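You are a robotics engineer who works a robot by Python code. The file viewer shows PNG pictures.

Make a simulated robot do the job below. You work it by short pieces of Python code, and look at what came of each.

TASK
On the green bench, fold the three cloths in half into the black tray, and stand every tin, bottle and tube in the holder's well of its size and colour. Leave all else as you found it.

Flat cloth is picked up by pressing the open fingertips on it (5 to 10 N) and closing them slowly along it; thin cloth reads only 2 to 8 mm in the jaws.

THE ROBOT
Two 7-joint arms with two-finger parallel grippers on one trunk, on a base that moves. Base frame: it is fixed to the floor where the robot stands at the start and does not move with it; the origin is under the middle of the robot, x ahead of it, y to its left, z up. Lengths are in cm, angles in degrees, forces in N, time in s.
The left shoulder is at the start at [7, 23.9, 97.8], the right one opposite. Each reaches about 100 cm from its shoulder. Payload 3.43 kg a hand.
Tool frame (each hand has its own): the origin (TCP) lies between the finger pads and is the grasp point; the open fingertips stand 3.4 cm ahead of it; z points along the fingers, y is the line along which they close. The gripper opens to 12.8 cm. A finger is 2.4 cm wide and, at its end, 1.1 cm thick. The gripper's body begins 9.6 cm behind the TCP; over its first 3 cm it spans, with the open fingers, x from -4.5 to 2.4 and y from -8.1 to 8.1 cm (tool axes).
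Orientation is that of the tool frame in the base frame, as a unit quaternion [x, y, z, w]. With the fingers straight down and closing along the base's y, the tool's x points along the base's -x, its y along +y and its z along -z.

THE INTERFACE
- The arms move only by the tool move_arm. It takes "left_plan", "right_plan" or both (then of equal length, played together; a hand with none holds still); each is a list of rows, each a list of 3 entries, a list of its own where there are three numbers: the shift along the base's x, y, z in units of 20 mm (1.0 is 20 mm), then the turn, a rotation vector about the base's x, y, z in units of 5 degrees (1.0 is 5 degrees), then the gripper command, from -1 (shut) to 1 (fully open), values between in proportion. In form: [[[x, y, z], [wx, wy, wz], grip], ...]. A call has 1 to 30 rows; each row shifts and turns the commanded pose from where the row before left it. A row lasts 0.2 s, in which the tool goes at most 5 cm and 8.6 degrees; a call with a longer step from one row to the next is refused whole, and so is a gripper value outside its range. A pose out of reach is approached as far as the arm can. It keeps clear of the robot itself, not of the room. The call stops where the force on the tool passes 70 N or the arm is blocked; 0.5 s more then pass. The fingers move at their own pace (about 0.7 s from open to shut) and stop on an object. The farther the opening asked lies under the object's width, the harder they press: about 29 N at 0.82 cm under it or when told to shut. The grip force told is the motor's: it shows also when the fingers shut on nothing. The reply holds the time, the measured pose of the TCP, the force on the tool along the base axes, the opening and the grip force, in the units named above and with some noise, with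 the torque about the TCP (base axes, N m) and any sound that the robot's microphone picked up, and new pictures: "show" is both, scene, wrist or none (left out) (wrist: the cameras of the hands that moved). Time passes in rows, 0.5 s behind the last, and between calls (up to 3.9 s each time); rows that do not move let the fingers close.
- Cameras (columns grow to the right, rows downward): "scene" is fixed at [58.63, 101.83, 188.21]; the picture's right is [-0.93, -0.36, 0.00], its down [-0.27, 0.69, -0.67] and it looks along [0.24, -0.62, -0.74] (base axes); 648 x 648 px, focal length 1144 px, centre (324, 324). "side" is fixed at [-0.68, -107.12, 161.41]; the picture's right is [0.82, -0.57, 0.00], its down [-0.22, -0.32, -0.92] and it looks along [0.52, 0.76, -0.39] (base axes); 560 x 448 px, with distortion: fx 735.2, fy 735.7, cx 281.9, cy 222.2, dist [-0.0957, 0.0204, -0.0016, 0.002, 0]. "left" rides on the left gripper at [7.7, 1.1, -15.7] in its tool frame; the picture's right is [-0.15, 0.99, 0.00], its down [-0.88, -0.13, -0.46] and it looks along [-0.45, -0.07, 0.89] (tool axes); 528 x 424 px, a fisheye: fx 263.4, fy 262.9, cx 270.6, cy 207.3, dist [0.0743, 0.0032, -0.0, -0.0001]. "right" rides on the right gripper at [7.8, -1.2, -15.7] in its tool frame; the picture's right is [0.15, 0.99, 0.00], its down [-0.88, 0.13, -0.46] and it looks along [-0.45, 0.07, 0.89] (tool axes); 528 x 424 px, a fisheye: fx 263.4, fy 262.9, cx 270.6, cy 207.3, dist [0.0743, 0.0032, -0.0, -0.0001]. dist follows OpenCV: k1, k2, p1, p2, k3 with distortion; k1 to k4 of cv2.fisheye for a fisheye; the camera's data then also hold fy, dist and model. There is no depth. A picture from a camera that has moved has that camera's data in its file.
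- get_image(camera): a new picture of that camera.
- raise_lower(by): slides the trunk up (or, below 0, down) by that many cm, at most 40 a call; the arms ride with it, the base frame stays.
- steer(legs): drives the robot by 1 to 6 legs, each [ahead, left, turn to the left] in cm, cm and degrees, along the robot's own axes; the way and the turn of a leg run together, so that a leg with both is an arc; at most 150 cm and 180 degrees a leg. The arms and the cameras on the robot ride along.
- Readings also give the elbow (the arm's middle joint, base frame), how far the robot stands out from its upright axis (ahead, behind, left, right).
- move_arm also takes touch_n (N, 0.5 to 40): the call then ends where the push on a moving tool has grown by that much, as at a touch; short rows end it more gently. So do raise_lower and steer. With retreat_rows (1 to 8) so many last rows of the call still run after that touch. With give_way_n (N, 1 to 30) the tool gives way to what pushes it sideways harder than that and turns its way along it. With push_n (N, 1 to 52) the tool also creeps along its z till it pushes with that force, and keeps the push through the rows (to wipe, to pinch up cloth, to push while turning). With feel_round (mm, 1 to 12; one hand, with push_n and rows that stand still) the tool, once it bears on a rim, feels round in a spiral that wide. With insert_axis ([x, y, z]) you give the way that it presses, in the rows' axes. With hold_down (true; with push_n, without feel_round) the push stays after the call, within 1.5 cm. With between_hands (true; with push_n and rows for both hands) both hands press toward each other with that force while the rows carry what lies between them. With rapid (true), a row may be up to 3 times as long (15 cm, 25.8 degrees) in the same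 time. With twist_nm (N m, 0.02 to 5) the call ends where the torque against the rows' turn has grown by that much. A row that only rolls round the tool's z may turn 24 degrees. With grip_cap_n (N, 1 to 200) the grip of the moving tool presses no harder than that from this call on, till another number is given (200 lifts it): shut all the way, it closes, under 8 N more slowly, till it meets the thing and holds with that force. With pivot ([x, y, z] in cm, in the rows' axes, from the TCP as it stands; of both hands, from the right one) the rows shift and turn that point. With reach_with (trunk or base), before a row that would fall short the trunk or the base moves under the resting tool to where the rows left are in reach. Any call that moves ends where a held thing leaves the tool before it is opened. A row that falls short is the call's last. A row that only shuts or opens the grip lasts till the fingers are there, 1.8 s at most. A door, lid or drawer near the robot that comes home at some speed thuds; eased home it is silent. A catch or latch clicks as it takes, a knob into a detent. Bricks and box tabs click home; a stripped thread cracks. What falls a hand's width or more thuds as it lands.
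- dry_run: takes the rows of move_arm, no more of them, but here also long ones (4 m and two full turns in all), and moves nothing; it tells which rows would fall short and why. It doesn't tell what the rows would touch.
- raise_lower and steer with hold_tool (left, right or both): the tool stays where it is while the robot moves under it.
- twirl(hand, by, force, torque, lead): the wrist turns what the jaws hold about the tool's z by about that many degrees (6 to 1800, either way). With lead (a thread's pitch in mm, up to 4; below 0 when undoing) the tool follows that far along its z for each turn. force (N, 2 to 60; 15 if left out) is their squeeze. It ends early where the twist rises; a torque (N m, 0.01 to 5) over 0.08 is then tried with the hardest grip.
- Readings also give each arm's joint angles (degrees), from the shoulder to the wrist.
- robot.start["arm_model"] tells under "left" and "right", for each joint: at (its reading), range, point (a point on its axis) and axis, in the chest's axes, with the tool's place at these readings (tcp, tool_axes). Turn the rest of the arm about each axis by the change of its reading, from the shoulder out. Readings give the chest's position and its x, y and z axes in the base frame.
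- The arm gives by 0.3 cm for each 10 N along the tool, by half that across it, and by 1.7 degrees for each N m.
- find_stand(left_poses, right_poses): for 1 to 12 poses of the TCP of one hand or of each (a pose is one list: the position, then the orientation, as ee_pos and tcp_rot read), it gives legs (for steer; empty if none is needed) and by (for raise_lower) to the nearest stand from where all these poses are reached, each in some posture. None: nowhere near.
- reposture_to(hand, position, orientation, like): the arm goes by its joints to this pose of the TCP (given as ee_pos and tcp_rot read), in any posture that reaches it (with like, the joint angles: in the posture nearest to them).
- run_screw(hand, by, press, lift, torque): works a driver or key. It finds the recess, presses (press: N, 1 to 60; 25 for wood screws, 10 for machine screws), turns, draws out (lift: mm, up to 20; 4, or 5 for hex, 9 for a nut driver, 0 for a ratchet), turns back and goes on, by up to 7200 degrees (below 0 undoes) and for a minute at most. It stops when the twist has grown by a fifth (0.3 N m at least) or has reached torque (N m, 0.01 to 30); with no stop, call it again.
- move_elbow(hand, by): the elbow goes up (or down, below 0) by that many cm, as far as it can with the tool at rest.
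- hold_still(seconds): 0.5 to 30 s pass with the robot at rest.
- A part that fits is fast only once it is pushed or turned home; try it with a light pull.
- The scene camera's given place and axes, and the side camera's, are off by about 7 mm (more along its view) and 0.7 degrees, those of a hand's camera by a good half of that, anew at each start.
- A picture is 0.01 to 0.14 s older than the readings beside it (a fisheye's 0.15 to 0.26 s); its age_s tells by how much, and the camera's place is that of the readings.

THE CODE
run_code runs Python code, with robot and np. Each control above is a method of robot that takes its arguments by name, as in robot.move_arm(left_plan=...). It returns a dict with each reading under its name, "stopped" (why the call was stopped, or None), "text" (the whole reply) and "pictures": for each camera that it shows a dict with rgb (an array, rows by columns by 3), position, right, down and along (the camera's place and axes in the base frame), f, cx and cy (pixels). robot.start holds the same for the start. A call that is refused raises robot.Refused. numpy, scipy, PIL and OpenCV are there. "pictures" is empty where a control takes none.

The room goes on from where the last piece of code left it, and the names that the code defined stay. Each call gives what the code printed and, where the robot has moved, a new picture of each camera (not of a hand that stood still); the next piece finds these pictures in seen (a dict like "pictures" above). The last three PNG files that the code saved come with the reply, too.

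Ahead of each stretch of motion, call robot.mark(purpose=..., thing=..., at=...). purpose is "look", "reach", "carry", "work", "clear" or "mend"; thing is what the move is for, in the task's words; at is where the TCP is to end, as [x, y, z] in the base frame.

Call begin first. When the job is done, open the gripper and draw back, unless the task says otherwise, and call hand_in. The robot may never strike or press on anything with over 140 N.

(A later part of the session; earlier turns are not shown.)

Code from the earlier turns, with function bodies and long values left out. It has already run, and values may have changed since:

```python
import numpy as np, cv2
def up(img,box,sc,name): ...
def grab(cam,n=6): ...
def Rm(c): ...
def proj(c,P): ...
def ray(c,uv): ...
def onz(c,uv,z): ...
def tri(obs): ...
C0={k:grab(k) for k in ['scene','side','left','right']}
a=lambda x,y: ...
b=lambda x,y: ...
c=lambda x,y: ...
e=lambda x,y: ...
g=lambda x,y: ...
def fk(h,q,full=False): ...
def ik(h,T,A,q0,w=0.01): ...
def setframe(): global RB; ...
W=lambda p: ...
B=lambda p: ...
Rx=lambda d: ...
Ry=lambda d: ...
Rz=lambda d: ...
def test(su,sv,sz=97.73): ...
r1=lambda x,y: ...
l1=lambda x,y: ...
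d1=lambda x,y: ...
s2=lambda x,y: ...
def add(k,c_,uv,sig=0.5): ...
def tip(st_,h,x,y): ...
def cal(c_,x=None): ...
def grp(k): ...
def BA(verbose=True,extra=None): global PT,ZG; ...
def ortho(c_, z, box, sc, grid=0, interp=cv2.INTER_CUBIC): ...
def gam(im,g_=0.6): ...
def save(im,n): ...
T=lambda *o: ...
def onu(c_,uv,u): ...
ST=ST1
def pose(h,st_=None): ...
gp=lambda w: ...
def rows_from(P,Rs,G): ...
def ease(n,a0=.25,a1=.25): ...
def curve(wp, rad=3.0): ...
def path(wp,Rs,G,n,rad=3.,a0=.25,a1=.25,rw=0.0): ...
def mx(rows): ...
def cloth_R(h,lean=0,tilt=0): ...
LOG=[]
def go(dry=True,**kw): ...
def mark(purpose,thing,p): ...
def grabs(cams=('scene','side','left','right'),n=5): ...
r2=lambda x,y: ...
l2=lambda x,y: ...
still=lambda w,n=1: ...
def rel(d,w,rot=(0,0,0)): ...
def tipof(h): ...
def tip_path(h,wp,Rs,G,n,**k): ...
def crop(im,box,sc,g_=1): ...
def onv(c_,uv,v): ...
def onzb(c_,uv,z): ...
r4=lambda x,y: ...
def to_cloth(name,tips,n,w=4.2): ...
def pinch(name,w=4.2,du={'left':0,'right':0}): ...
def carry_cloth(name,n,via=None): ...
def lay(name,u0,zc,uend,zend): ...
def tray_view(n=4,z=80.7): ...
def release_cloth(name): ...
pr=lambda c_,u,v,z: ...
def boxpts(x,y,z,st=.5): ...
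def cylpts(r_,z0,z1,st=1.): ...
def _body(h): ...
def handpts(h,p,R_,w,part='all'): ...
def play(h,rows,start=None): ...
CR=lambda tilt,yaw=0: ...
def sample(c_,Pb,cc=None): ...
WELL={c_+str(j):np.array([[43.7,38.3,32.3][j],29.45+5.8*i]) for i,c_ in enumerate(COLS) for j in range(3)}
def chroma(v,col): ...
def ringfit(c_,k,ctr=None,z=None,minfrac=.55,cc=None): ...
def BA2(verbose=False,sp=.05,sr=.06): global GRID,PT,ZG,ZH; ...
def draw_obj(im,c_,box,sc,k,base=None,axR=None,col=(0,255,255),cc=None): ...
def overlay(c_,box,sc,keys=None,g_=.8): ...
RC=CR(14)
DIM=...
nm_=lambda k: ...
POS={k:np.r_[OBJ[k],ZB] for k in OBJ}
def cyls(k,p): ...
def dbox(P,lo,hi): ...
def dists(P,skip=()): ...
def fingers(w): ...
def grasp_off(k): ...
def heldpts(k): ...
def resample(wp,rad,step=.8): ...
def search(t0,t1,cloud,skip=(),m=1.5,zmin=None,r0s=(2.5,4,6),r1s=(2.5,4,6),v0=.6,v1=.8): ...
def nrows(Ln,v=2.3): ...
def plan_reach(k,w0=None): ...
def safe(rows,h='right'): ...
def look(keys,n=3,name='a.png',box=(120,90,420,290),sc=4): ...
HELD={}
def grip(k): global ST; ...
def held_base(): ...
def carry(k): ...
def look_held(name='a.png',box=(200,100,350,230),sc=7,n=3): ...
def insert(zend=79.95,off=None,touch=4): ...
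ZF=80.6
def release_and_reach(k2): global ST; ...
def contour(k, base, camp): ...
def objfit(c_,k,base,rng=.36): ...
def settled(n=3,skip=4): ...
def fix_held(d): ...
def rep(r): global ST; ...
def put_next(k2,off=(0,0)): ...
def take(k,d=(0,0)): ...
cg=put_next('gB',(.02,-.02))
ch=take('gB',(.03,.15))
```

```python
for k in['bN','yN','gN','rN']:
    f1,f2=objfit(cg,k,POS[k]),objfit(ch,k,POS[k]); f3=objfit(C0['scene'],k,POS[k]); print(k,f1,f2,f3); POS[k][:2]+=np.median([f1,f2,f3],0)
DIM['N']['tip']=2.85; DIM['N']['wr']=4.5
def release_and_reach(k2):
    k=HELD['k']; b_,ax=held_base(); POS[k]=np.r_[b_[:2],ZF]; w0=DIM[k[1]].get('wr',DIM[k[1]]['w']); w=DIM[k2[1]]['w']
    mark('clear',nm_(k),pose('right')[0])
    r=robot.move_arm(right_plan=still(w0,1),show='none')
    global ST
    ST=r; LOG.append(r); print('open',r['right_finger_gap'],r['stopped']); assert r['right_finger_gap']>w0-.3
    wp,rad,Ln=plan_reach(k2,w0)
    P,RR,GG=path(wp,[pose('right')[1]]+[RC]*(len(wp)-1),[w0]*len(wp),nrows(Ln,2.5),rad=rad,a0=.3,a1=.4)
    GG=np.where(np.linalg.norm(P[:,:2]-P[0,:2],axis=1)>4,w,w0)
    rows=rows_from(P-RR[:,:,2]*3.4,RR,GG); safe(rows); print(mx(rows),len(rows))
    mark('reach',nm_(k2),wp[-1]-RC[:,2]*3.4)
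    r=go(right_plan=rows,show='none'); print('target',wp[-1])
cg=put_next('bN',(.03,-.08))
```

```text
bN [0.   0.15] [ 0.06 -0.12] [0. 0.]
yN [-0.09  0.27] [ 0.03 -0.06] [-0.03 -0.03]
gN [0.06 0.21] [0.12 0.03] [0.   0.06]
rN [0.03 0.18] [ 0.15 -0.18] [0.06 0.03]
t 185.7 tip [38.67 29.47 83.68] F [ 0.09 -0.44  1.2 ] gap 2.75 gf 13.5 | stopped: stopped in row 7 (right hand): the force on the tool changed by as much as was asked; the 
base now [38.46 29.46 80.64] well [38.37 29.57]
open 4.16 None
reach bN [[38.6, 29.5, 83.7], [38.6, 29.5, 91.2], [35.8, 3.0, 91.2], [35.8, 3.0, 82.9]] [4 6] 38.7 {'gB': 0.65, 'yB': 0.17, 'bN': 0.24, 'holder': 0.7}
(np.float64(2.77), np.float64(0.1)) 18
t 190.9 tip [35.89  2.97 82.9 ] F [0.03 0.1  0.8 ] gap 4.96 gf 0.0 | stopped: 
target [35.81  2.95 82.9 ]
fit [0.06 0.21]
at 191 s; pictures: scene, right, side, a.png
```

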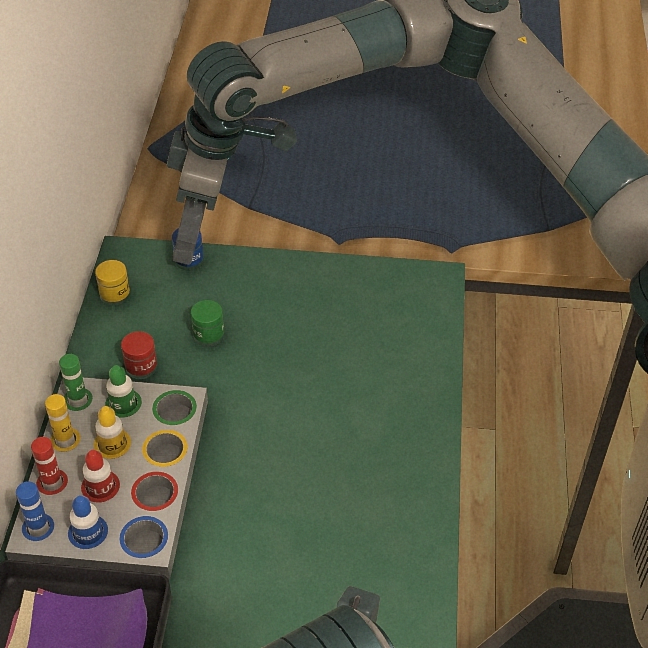

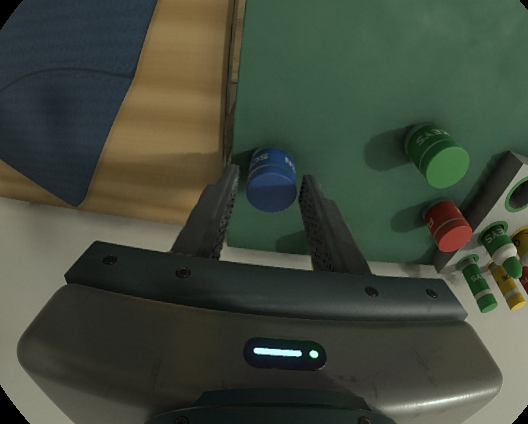

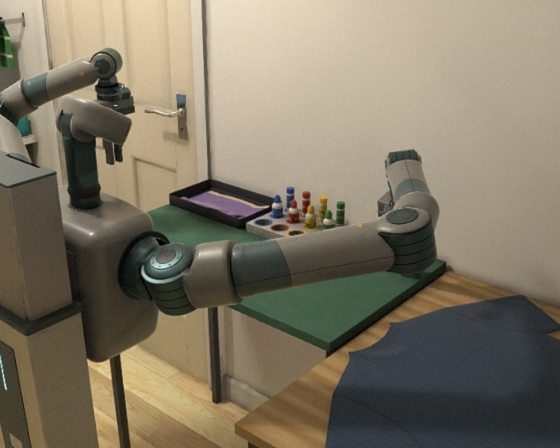

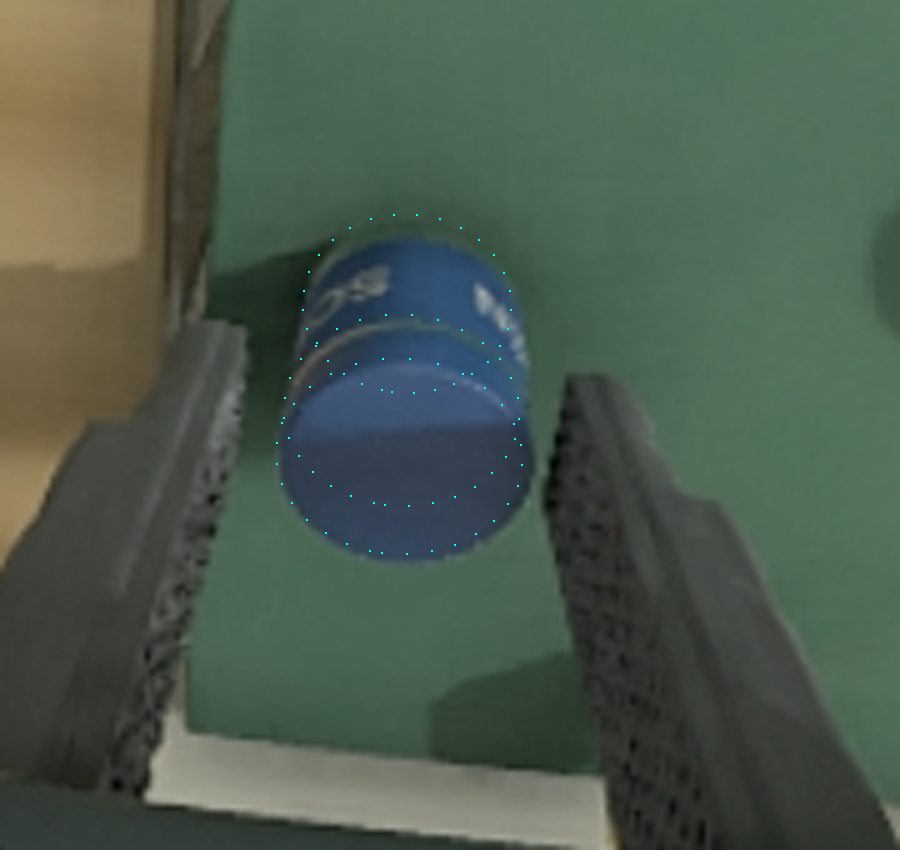

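```python
ch=take('bN',(.1,.12))
```

```text
grip bN t 191.9 gap 3.74 gf 13.8 F [ 0.19 -0.05  0.8 ] None
  offset in tool [0.86 0.04 6.13] axis [-0.24  0.01 -0.97]
carry bN [[35.9, 3.0, 82.9], [35.9, 3.0, 88.9], [32.5, 47.0, 88.9], [32.5, 47.0, 86.3]] [5.  2.2] 49.9 {'gB': 1.53, 'yB': 1.87, 'gN': 1.47, 'rN': 1.47, 'holder': 0.71, 'tray': 1.88}
(np.float64(2.47), np.float64(0.12)) 26
t 198.1 tip [32.51 46.98 86.23] F [-0.17  0.15  0.2 ] gap 3.74 gf 13.5 | stopped: 
  ring y2 [ 0.07 -0.03] 1.0
  ring r2 [ 0.06 -0.05] 0.99
  ring b2 [ 0.04 -0.06] 0.61
base [32.33 46.97 83.37] axis [-0.  0.  1.] well [32.34 46.97] miss [-0.01 -0.01]
held fit [ 0.06 -0.03]
at 198 s; pictures: scene, right, side, a.png
```

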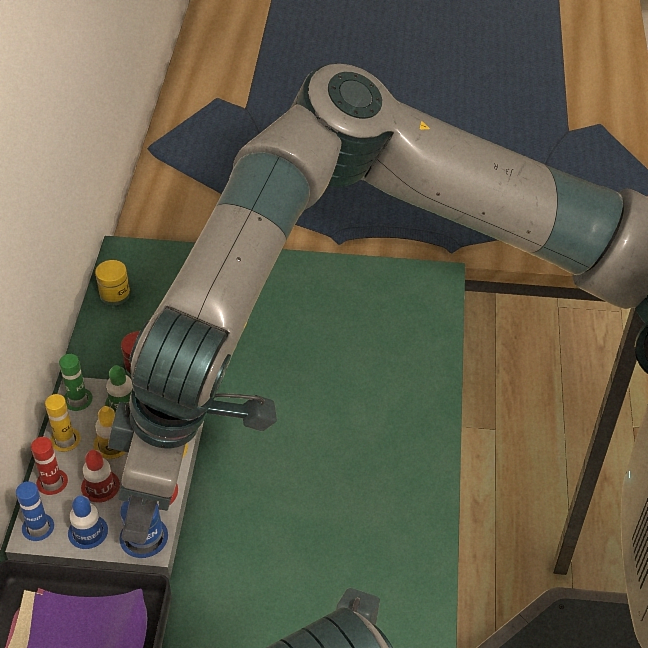

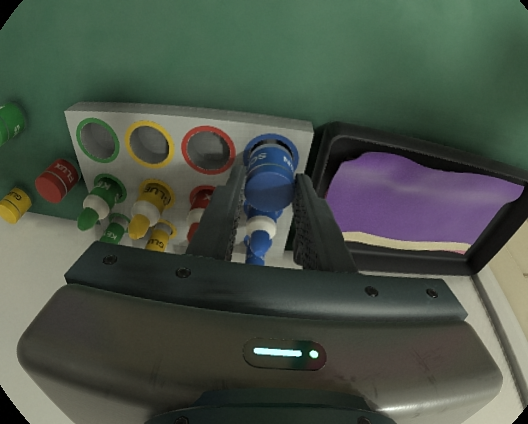

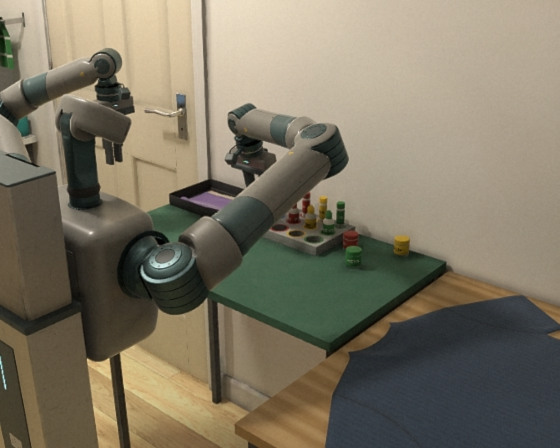

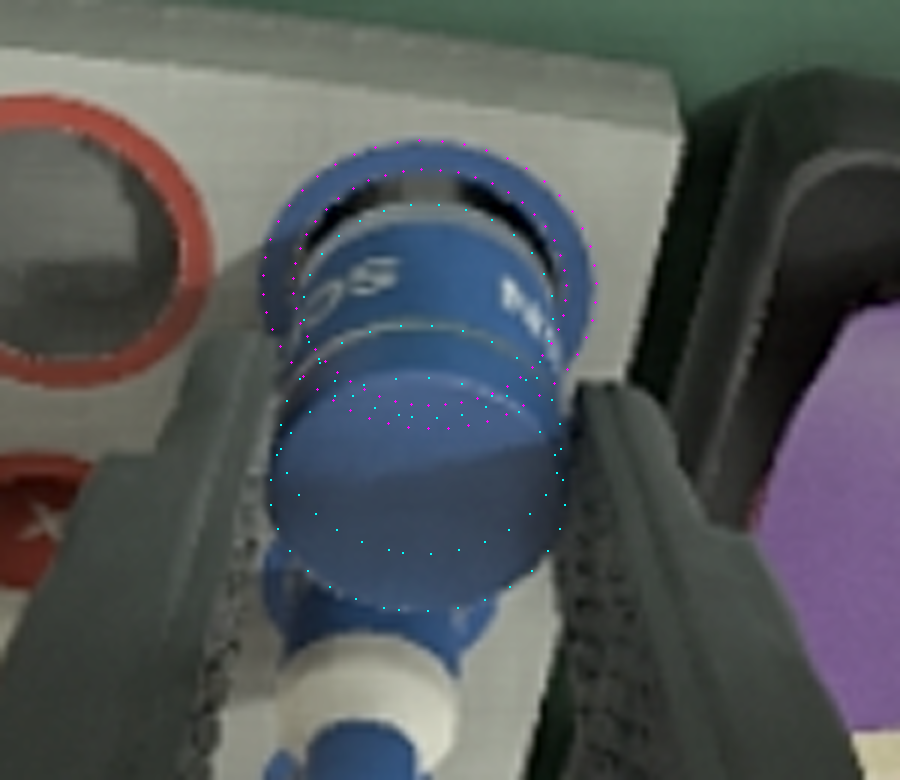

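```python
cg=put_next('rN',(.03,-.04))
```

```text
t 200.3 tip [32.48 46.89 83.52] F [0.22 0.04 1.1 ] gap 3.74 gf 14.1 | stopped: stopped in row 7 (right hand): the force on the tool changed by as much as was asked; the 
base now [32.31 46.88 80.66] well [32.34 46.97]
open 4.54 None
reach rN [[32.5, 47.0, 83.5], [32.5, 47.0, 91.0], [38.3, 21.9, 91.0], [38.3, 21.9, 82.9]] [6 6] 36.8 {'gB': 1.55, 'rN': 0.39, 'bN': 0.32, 'holder': 0.52, 'tray': 0.15}
(np.float64(2.79), np.float64(0.12)) 17
t 204.7 tip [38.31 21.91 82.92] F [ 0.29 -0.08  0.4 ] gap 5.06 gf 0.0 | stopped: 
target [38.32 21.93 82.9 ]
fit [-0.03  0.06]
at 205 s; pictures: scene, right, side, a.png
```

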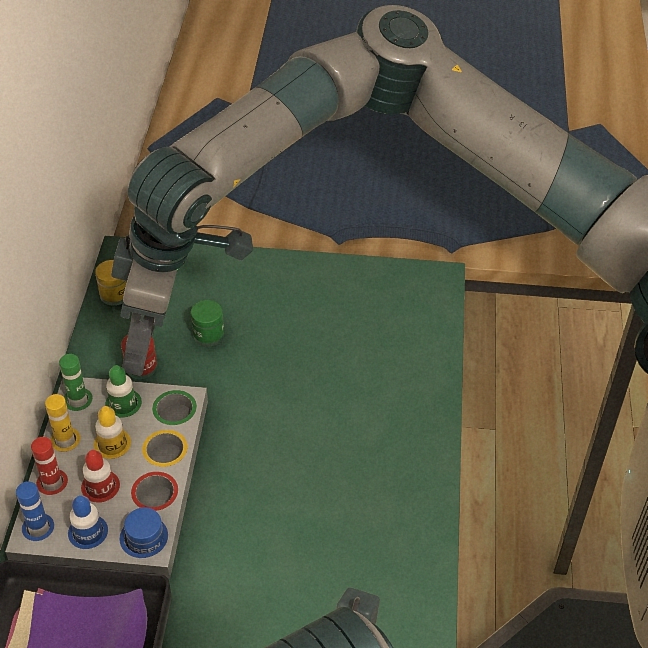

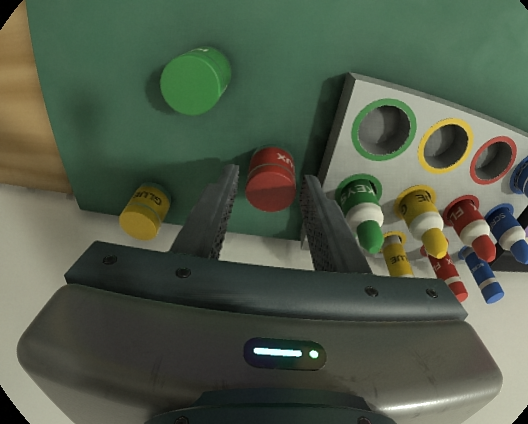

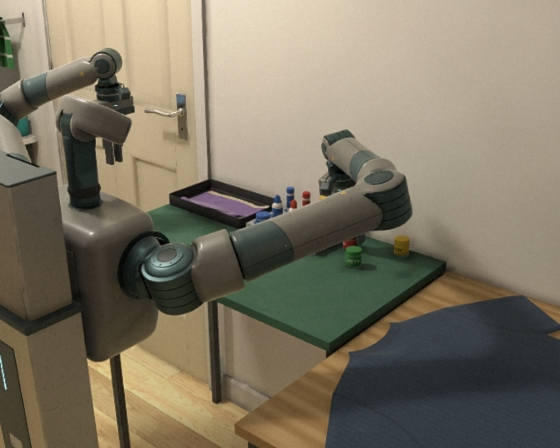

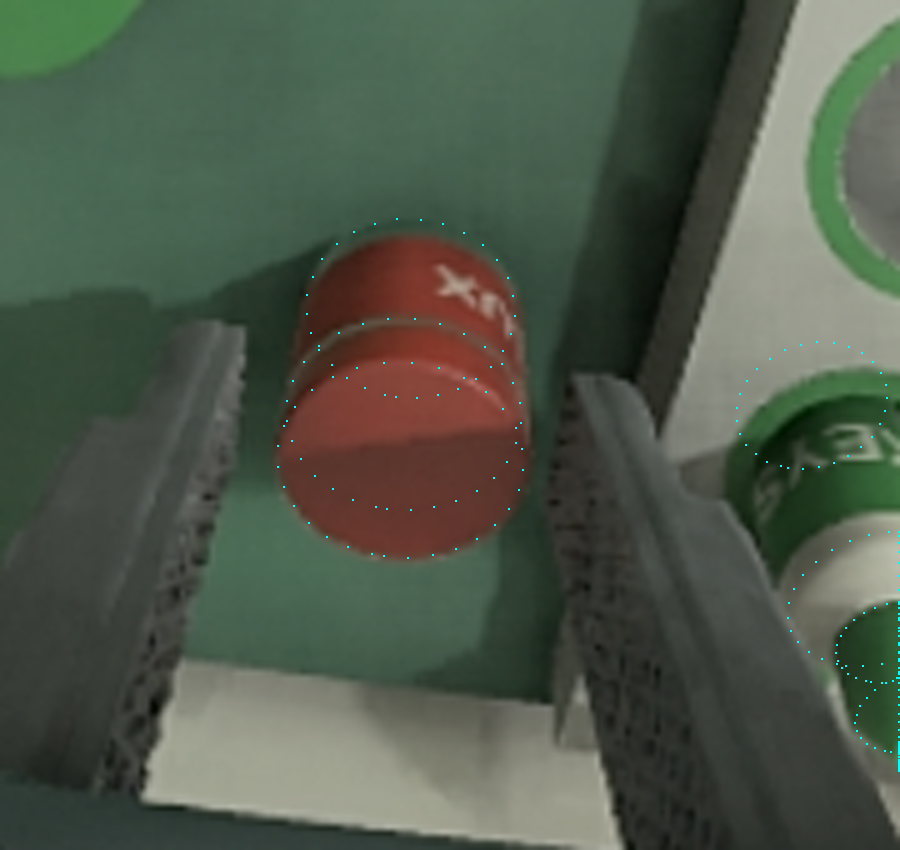

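```python
ch=take('rN',(0,0))
```

```text
grip rN t 205.6 gap 3.74 gf 13.3 F [-0.25 -0.14  0.5 ] None
  offset in tool [0.91 0.11 6.15] axis [-0.24 -0.01 -0.97]
carry rN [[38.3, 21.8, 82.9], [38.3, 21.8, 88.9], [31.1, 30.2, 88.9], [32.6, 41.2, 88.9], [32.6, 41.2, 86.3]] [ 4.9 12.   2.2] 27.3 {'gB': 1.43, 'bN': 1.37, 'holder': 0.74}
(np.float64(2.34), np.float64(0.13)) 15
t 209.2 tip [32.58 41.26 86.28] F [ 0.4  -0.42  0.3 ] gap 3.74 gf 13.8 | stopped: 
  ring g2 [0.01 0.04] 1.0
  ring y2 [0.   0.02] 1.0
  ring r2 [-0.03 -0.02] 0.69
  ring b2 [-0.01 -0.03] 0.64
base [32.37 41.27 83.39] axis [ 0. -0.  1.] well [32.35 41.17] miss [0.02 0.1 ]
held fit [ 0.18 -0.06]
at 209 s; pictures: scene, right, side, a.png
```

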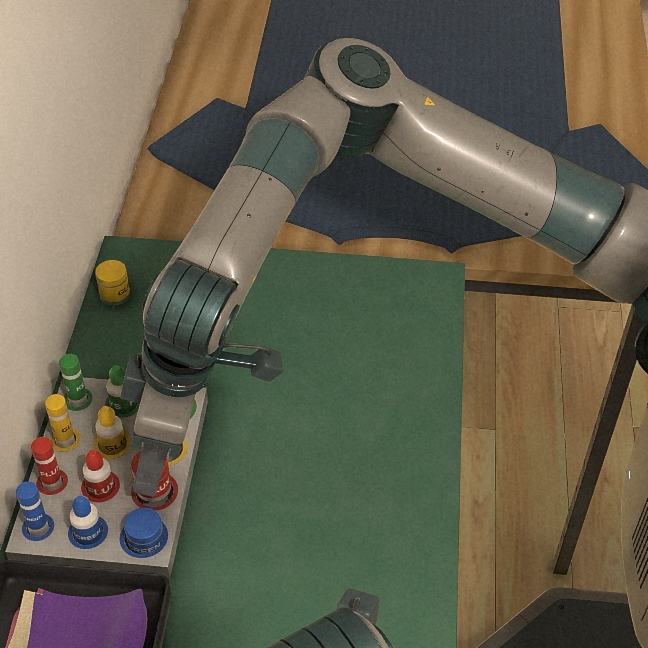

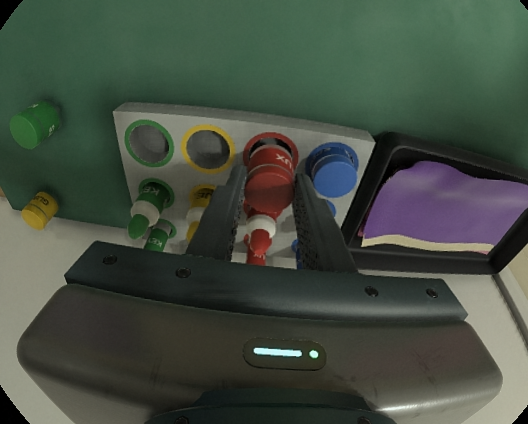

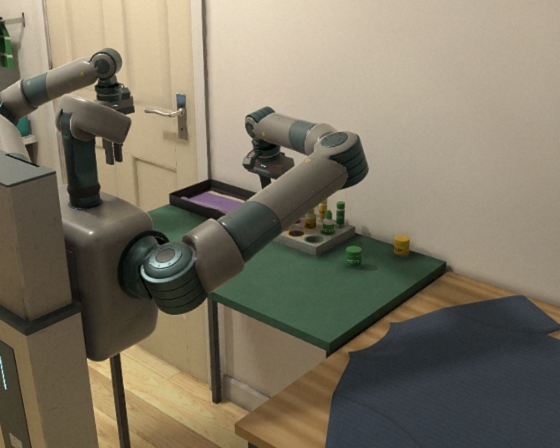

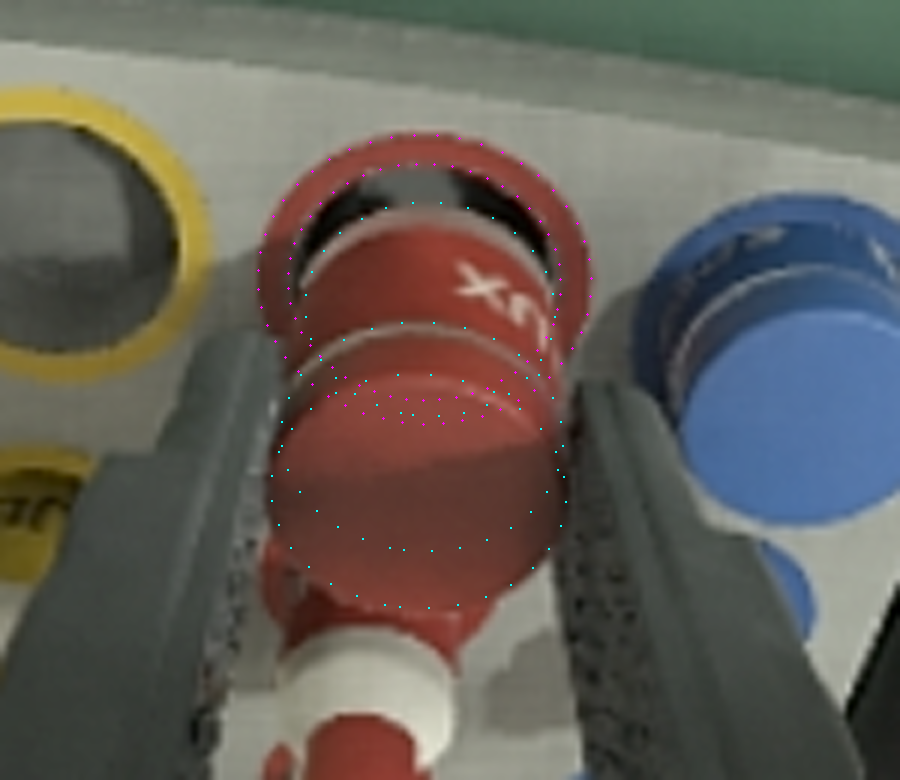

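```python
POS['yN'][:2]+=[.02,.06]
cg=put_next('yN',(-.08,.02))
```

```text
t 211.4 tip [32.51 41.1  83.5 ] F [ 0.17 -0.15  0.7 ] gap 3.74 gf 13.6 | stopped: stopped in row 7 (right hand): the force on the tool changed by as much as was asked; the 
base now [32.3  41.11 80.61] well [32.35 41.17]
open 4.54 None
reach yN [[32.5, 41.2, 83.5], [32.5, 41.2, 91.0], [44.2, 10.2, 91.0], [44.2, 10.2, 82.9]] [6 6] 44.2 {'gB': 1.85, 'rN': 0.34, 'yN': 0.39, 'bN': 0.26, 'holder': 0.51}
(np.float64(2.85), np.float64(0.08)) 20
t 216.6 tip [44.2  10.14 82.85] F [ 0.02 -0.32  0.7 ] gap 5.04 gf 0.1 | stopped: 
target [44.23 10.19 82.9 ]
fit [0.03 0.06]
at 217 s; pictures: scene, right, side, a.png
```

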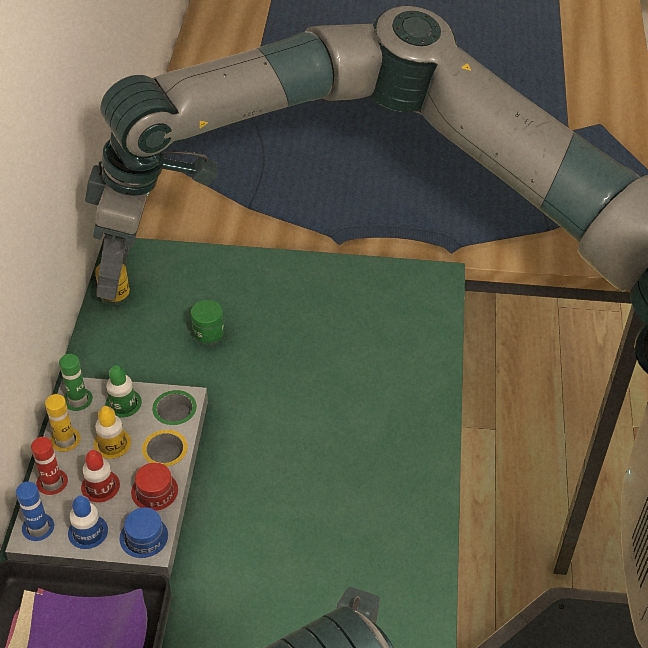

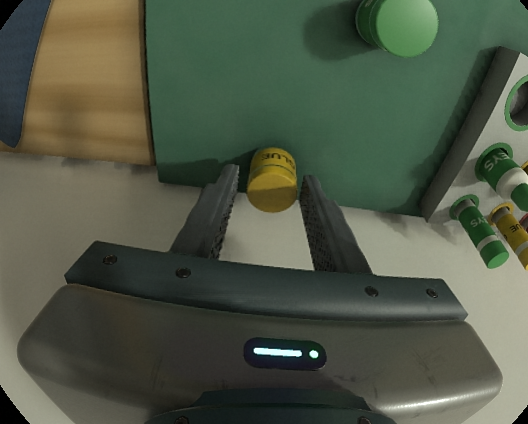

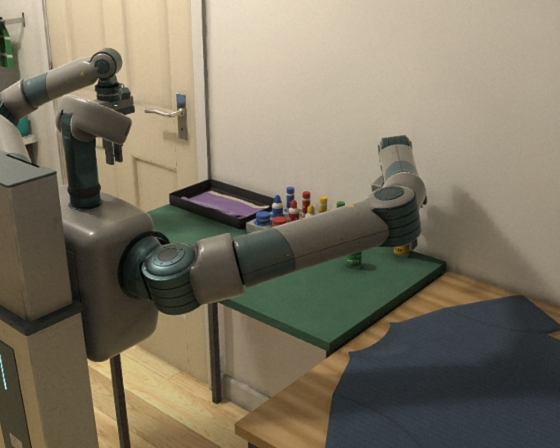

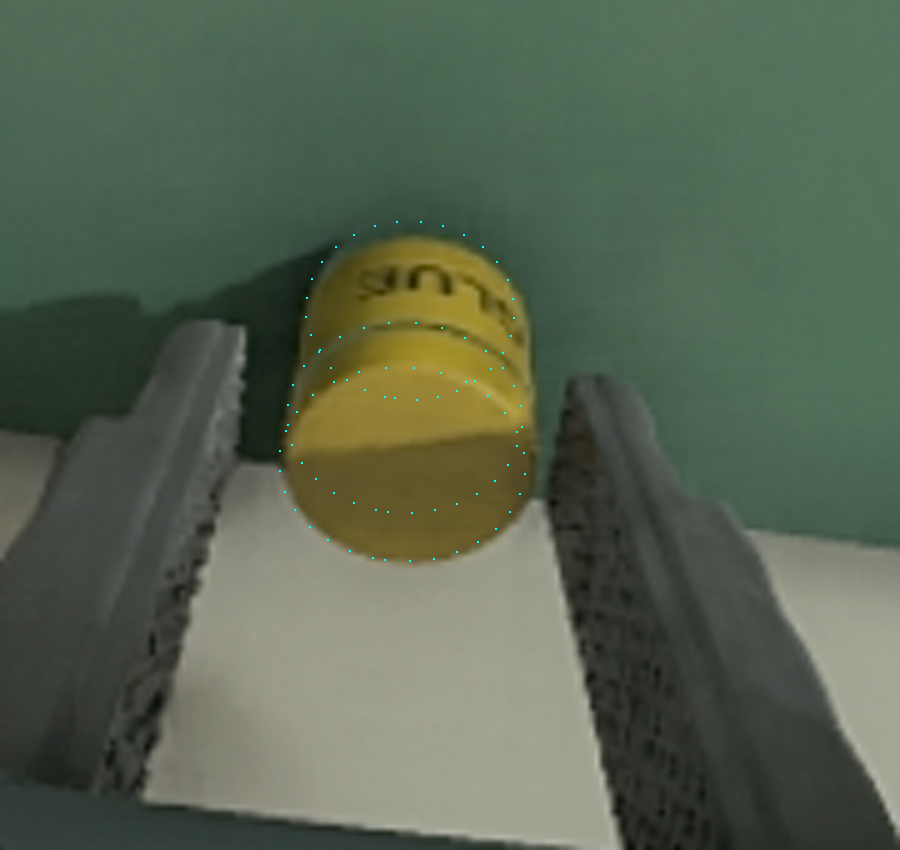

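```python
ch=take('yN',(.02,.06))
```

```text
grip yN t 217.7 gap 3.74 gf 13.4 F [-0.12 -0.8   0.1 ] None
  offset in tool [0.85 0.14 6.09] axis [-0.24  0.   -0.97]
carry yN [[44.2, 10.1, 82.9], [44.2, 10.1, 88.8], [33.8, 26.7, 88.8], [32.5, 35.4, 88.8], [32.5, 35.4, 86.2]] [ 4.9 12.   2.2] 34.0 {'gB': 1.63, 'rN': 1.35, 'holder': 0.66}
(np.float64(2.31), np.float64(0.13)) 19
t 221.9 tip [32.53 35.44 86.25] F [-0.12 -0.07  0.6 ] gap 3.73 gf 14.0 | stopped: 
  ring g2 [-0.06  0.08] 1.0
  ring y2 [-0.09  0.03] 0.67
  ring r2 [-0.09 -0.05] 0.64
  ring b2 [-0.09 -0.13] 0.68
base [32.36 35.44 83.44] axis [0. 0. 1.] well [32.36 35.37] miss [0.01 0.07]
held fit [ 0.12 -0.06]
at 222 s; pictures: scene, right, side, a.png
```

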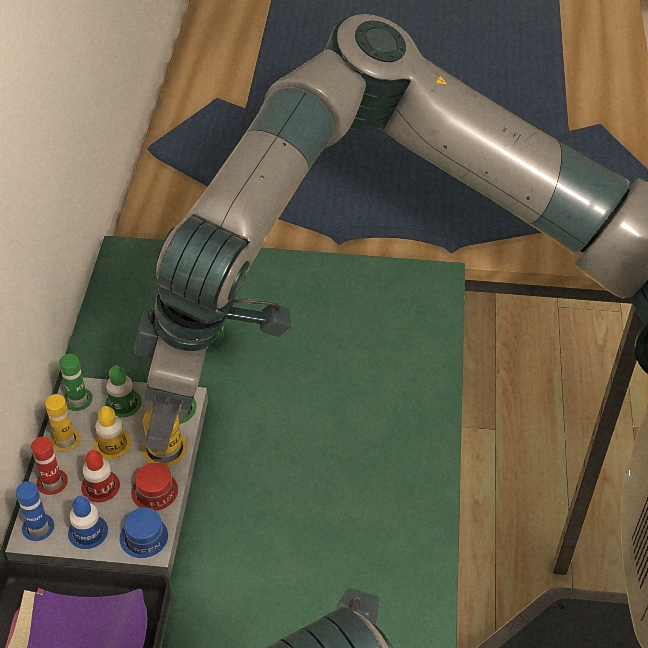

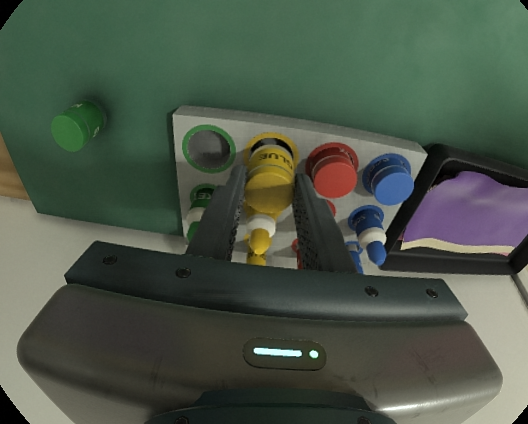

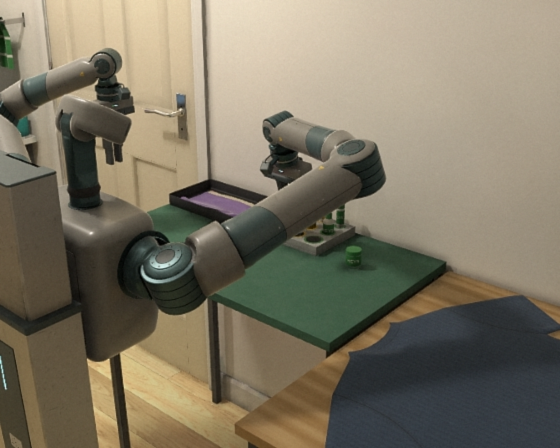

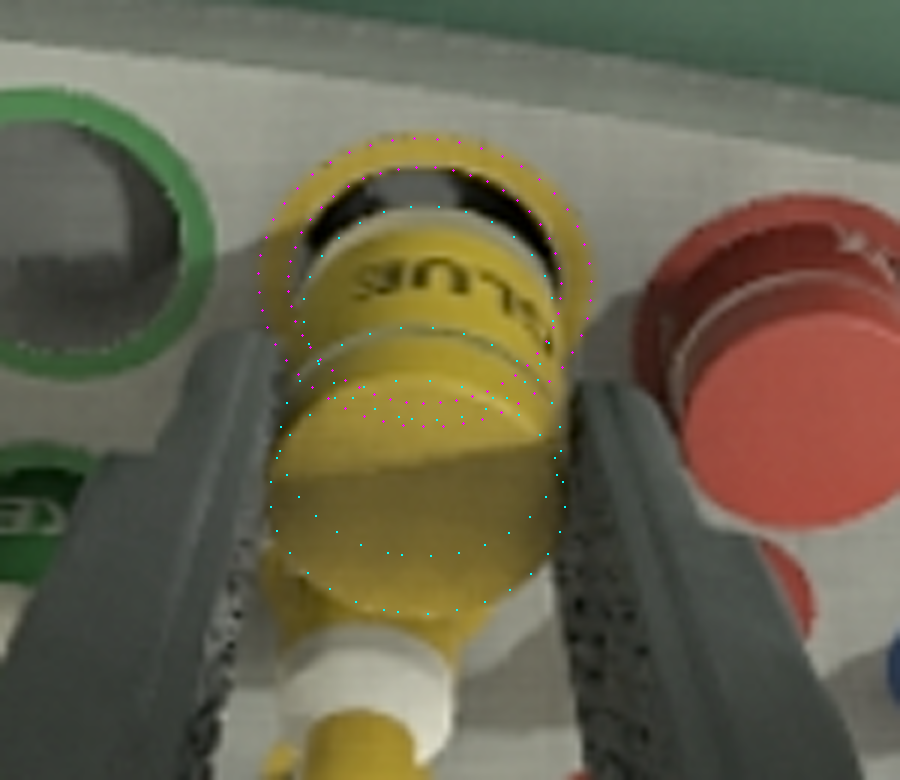

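```python
cg=put_next('gN',(-.06,.03))
```

```text
t 224.0 tip [32.47 35.35 83.46] F [ 0.17 -0.15  0.8 ] gap 3.73 gf 13.7 | stopped: stopped in row 7 (right hand): the force on the tool changed by as much as was asked; the 
base now [32.31 35.35 80.65] well [32.36 35.37]
open 4.53 None
reach gN [[32.5, 35.4, 83.5], [32.5, 35.4, 87.0], [31.1, 15.9, 87.0], [31.1, 15.9, 82.9]] [2.9 2.1] 25.2 {'gN': 0.39, 'rN': 0.24, 'yN': 0.33, 'holder': 0.48}
(np.float64(2.5), np.float64(0.11)) 13
t 227.7 tip [31.02 15.78 82.89] F [-0.27 -0.24  0.5 ] gap 5.02 gf 0.1 | stopped: 
target [31.07 15.92 82.9 ]
fit [-0.18  0.03]
at 228 s; pictures: scene, right, side, a.png
```

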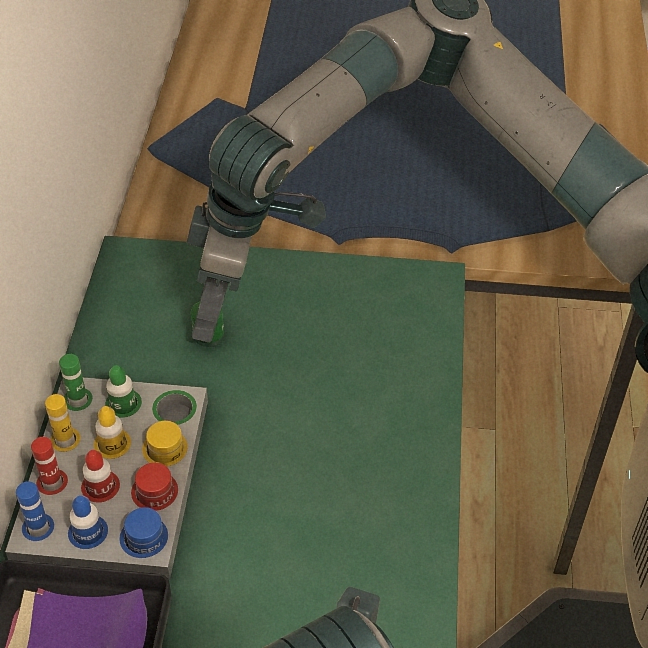

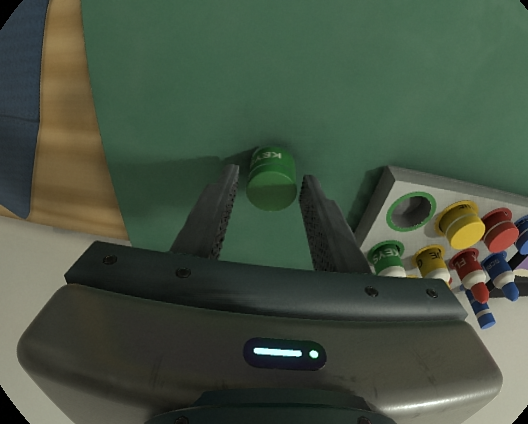

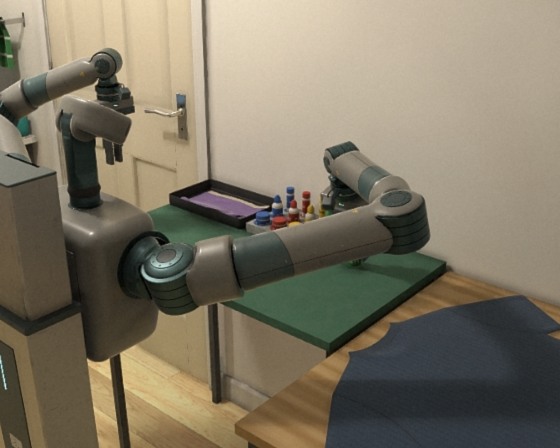

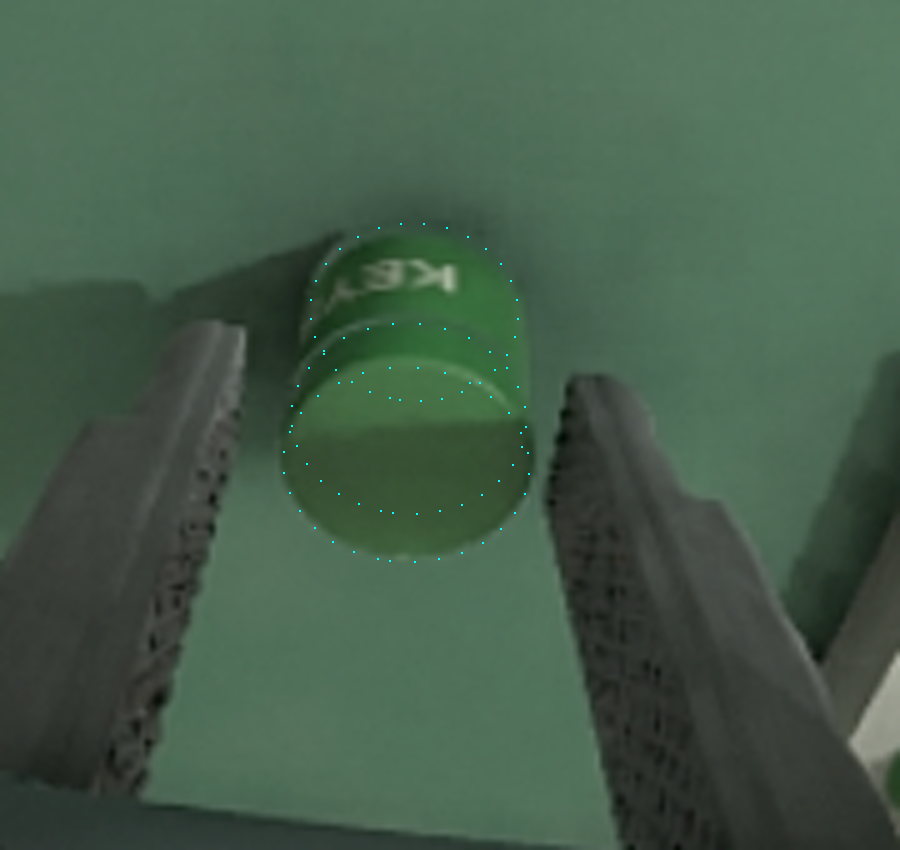

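```python
ch=take('gN',(-.1,0))
```

```text
grip gN t 228.6 gap 3.74 gf 13.4 F [0.22 0.04 0.7 ] None
  offset in tool [0.91 0.06 6.12] axis [-0.24 -0.   -0.97]
carry gN [[31.0, 15.9, 82.9], [31.0, 15.9, 88.9], [32.6, 29.6, 88.9], [32.6, 29.6, 86.3]] [5.  2.2] 19.7 {'yN': 1.4, 'holder': 0.71}
(np.float64(2.11), np.float64(0.06)) 12
t 231.4 tip [32.65 29.55 86.26] F [ 0.17 -0.15  0.  ] gap 3.74 gf 13.5 | stopped: 
  ring g2 [-0.1  -0.01] 0.64
  ring y2 [-0.09 -0.05] 0.62
  ring r2 [-0.12 -0.18] 0.68
base [32.43 29.58 83.4 ] axis [-0.01 -0.01  1.  ] well [32.36 29.57] miss [0.07 0.01]
held fit [ 0.21 -0.09]
at 231 s; pictures: scene, right, side, a.png
```

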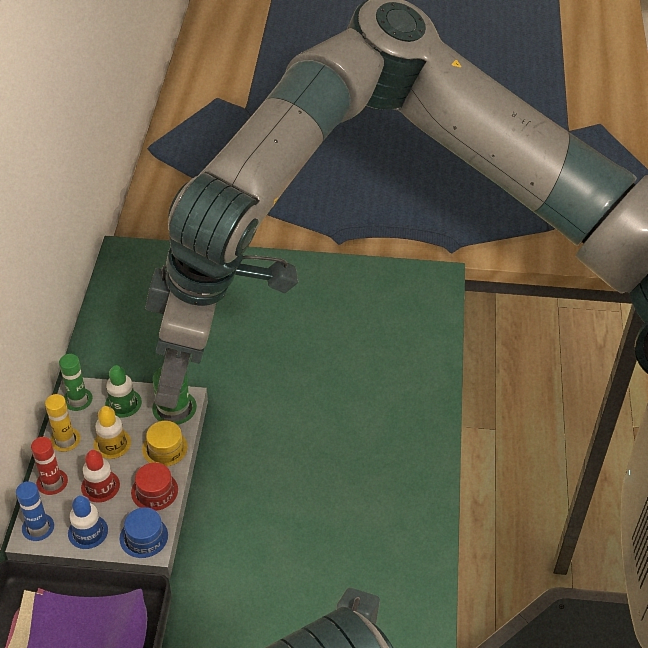

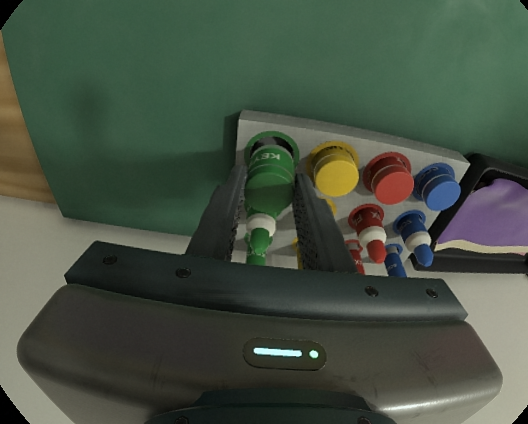

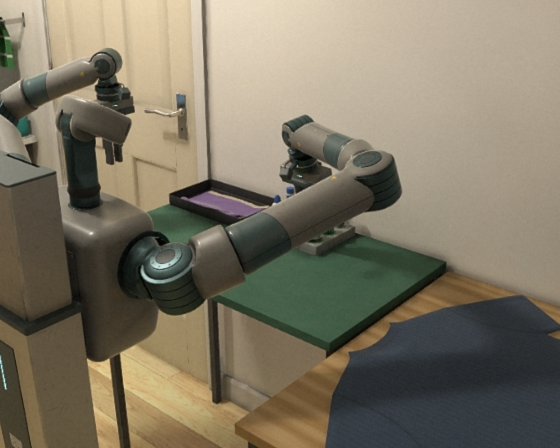

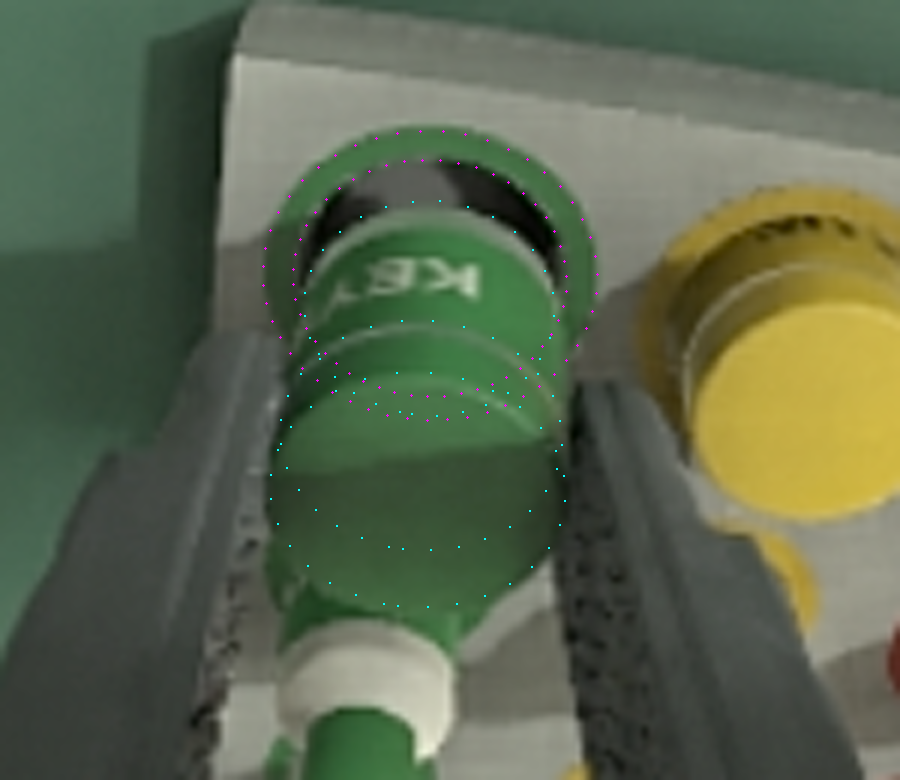

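```python
insert(zend=80.3,off=np.array([-.08,0.])); assert held_base()[0][2]<80.85
POS['gN']=np.r_[held_base()[0][:2],ZF]
mark('clear','green tin',pose('right')[0])
rep(robot.move_arm(right_plan=still(4.5,1),show='none')); assert ST['right_finger_gap']>4.2
t0=tipof('right'); t1=np.array([16,28,99.])
P,RR,GG=path([t0,t0+[0,0,8],t1],[pose('right')[1],RC,CR(8)],[4.5]*3,13,rad=5)
GG=np.where(P[:,2]>91,12.8,4.5)
rows=rows_from(P-RR[:,:,2]*3.4,RR,GG); print(mx(rows))
mark('clear','green tin',t1-CR(8)[:,2]*3.4)
r=go(right_plan=rows,left_plan=[still(12.8)[0] if g_>5 else still(1.8)[0] for g_ in GG[1:]],grip_cap_n=200)
print(r['left_finger_gap'])
```

```text
t 233.6 tip [32.51 29.6  83.51] F [0.  0.  0.4] gap 3.74 gf 13.8 | stopped: stopped in row 7 (right hand): the force on the tool changed by as much as was asked; the 
base now [32.29 29.62 80.65] well [32.36 29.57]
t 234.1 tip [32.51 29.57 83.52] F [-0.02  0.32  0.2 ] gap 4.54 gf 0.0 | stopped: 
(np.float64(2.29), np.float64(1.01))
t 237.8 tip [16.   27.95 99.02] F [ 0.37  0.21 -0.1 ] gap 12.8 gf 0.0 | stopped: 
12.78
at 238 s; pictures: scene, right, left, side
```

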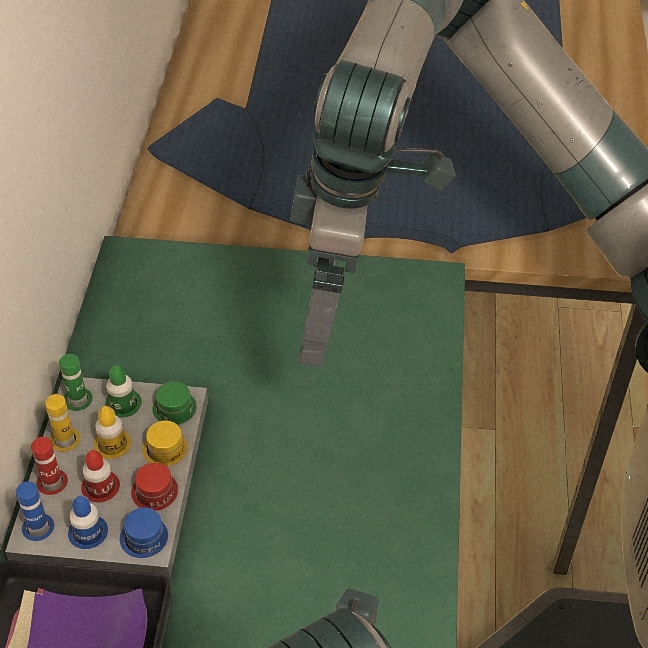

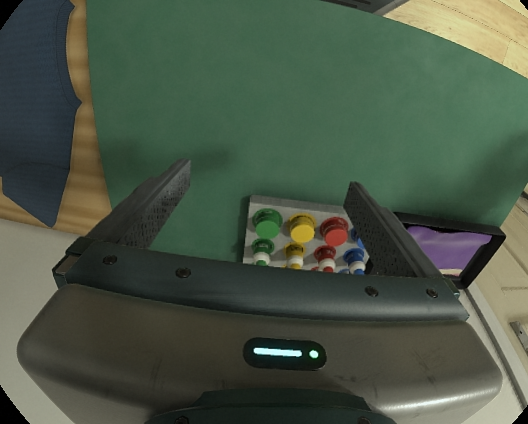

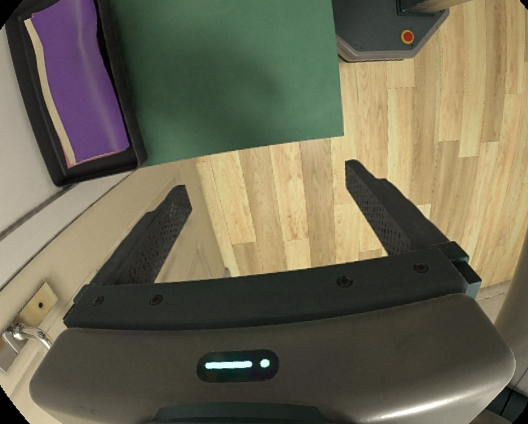

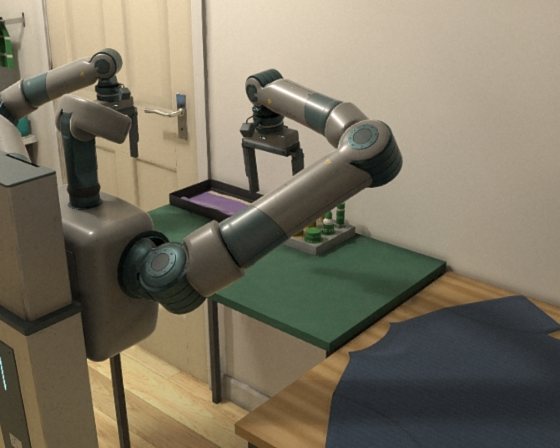

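```python
CF=grabs(('scene','left','side'),8)
box=(0,340,220,648); im=crop(CF['scene']['rgb'],box,4.2,.8).copy()
for k in POS: draw_obj(im,CF['scene'],np.array(box),4.2,k,base=np.r_[WELL[k[0]+DIM[k[1]]['j']],ZF])
save(im,'a.png')
save(gam(ortho(CF['left'],81.6,(26,48,49,83),32,2),.7),'b.png')
save(crop(CF['side']['rgb'],(160,170,280,230),9,.6),'c.png')
print([ (r['time_s'],r['stopped'][:40]) for r in LOG if r['stopped']])
print([ln for r in LOG for ln in r['text'].split('\n') if 'sound' in ln or 'thud' in ln or 'heard' in ln])
```

```text
[(96.7, 'stopped in row 7 (right hand): the force'), (112.5, 'stopped in row 7 (right hand): the force'), (124.3, 'stopped in row 7 (right hand): the force'), (136.6, 'stopped in row 7 (right hand): the force'), (150.3, 'stopped in row 7 (right hand): the force'), (162.0, 'stopped in row 7 (right hand): the force'), (173.0, 'stopped in row 7 (right hand): the force'), (185.7, 'stopped in row 7 (right hand): the force'), (200.3, 'stopped in row 7 (right hand): the force'), (211.4, 'stopped in row 7 (right hand): the force'), (224.0, 'stopped in row 7 (right hand): the force'), (233.6, 'stopped in row 7 (right hand): the force')]
[]
at 238 s; pictures: a.png, b.png, c.png
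```

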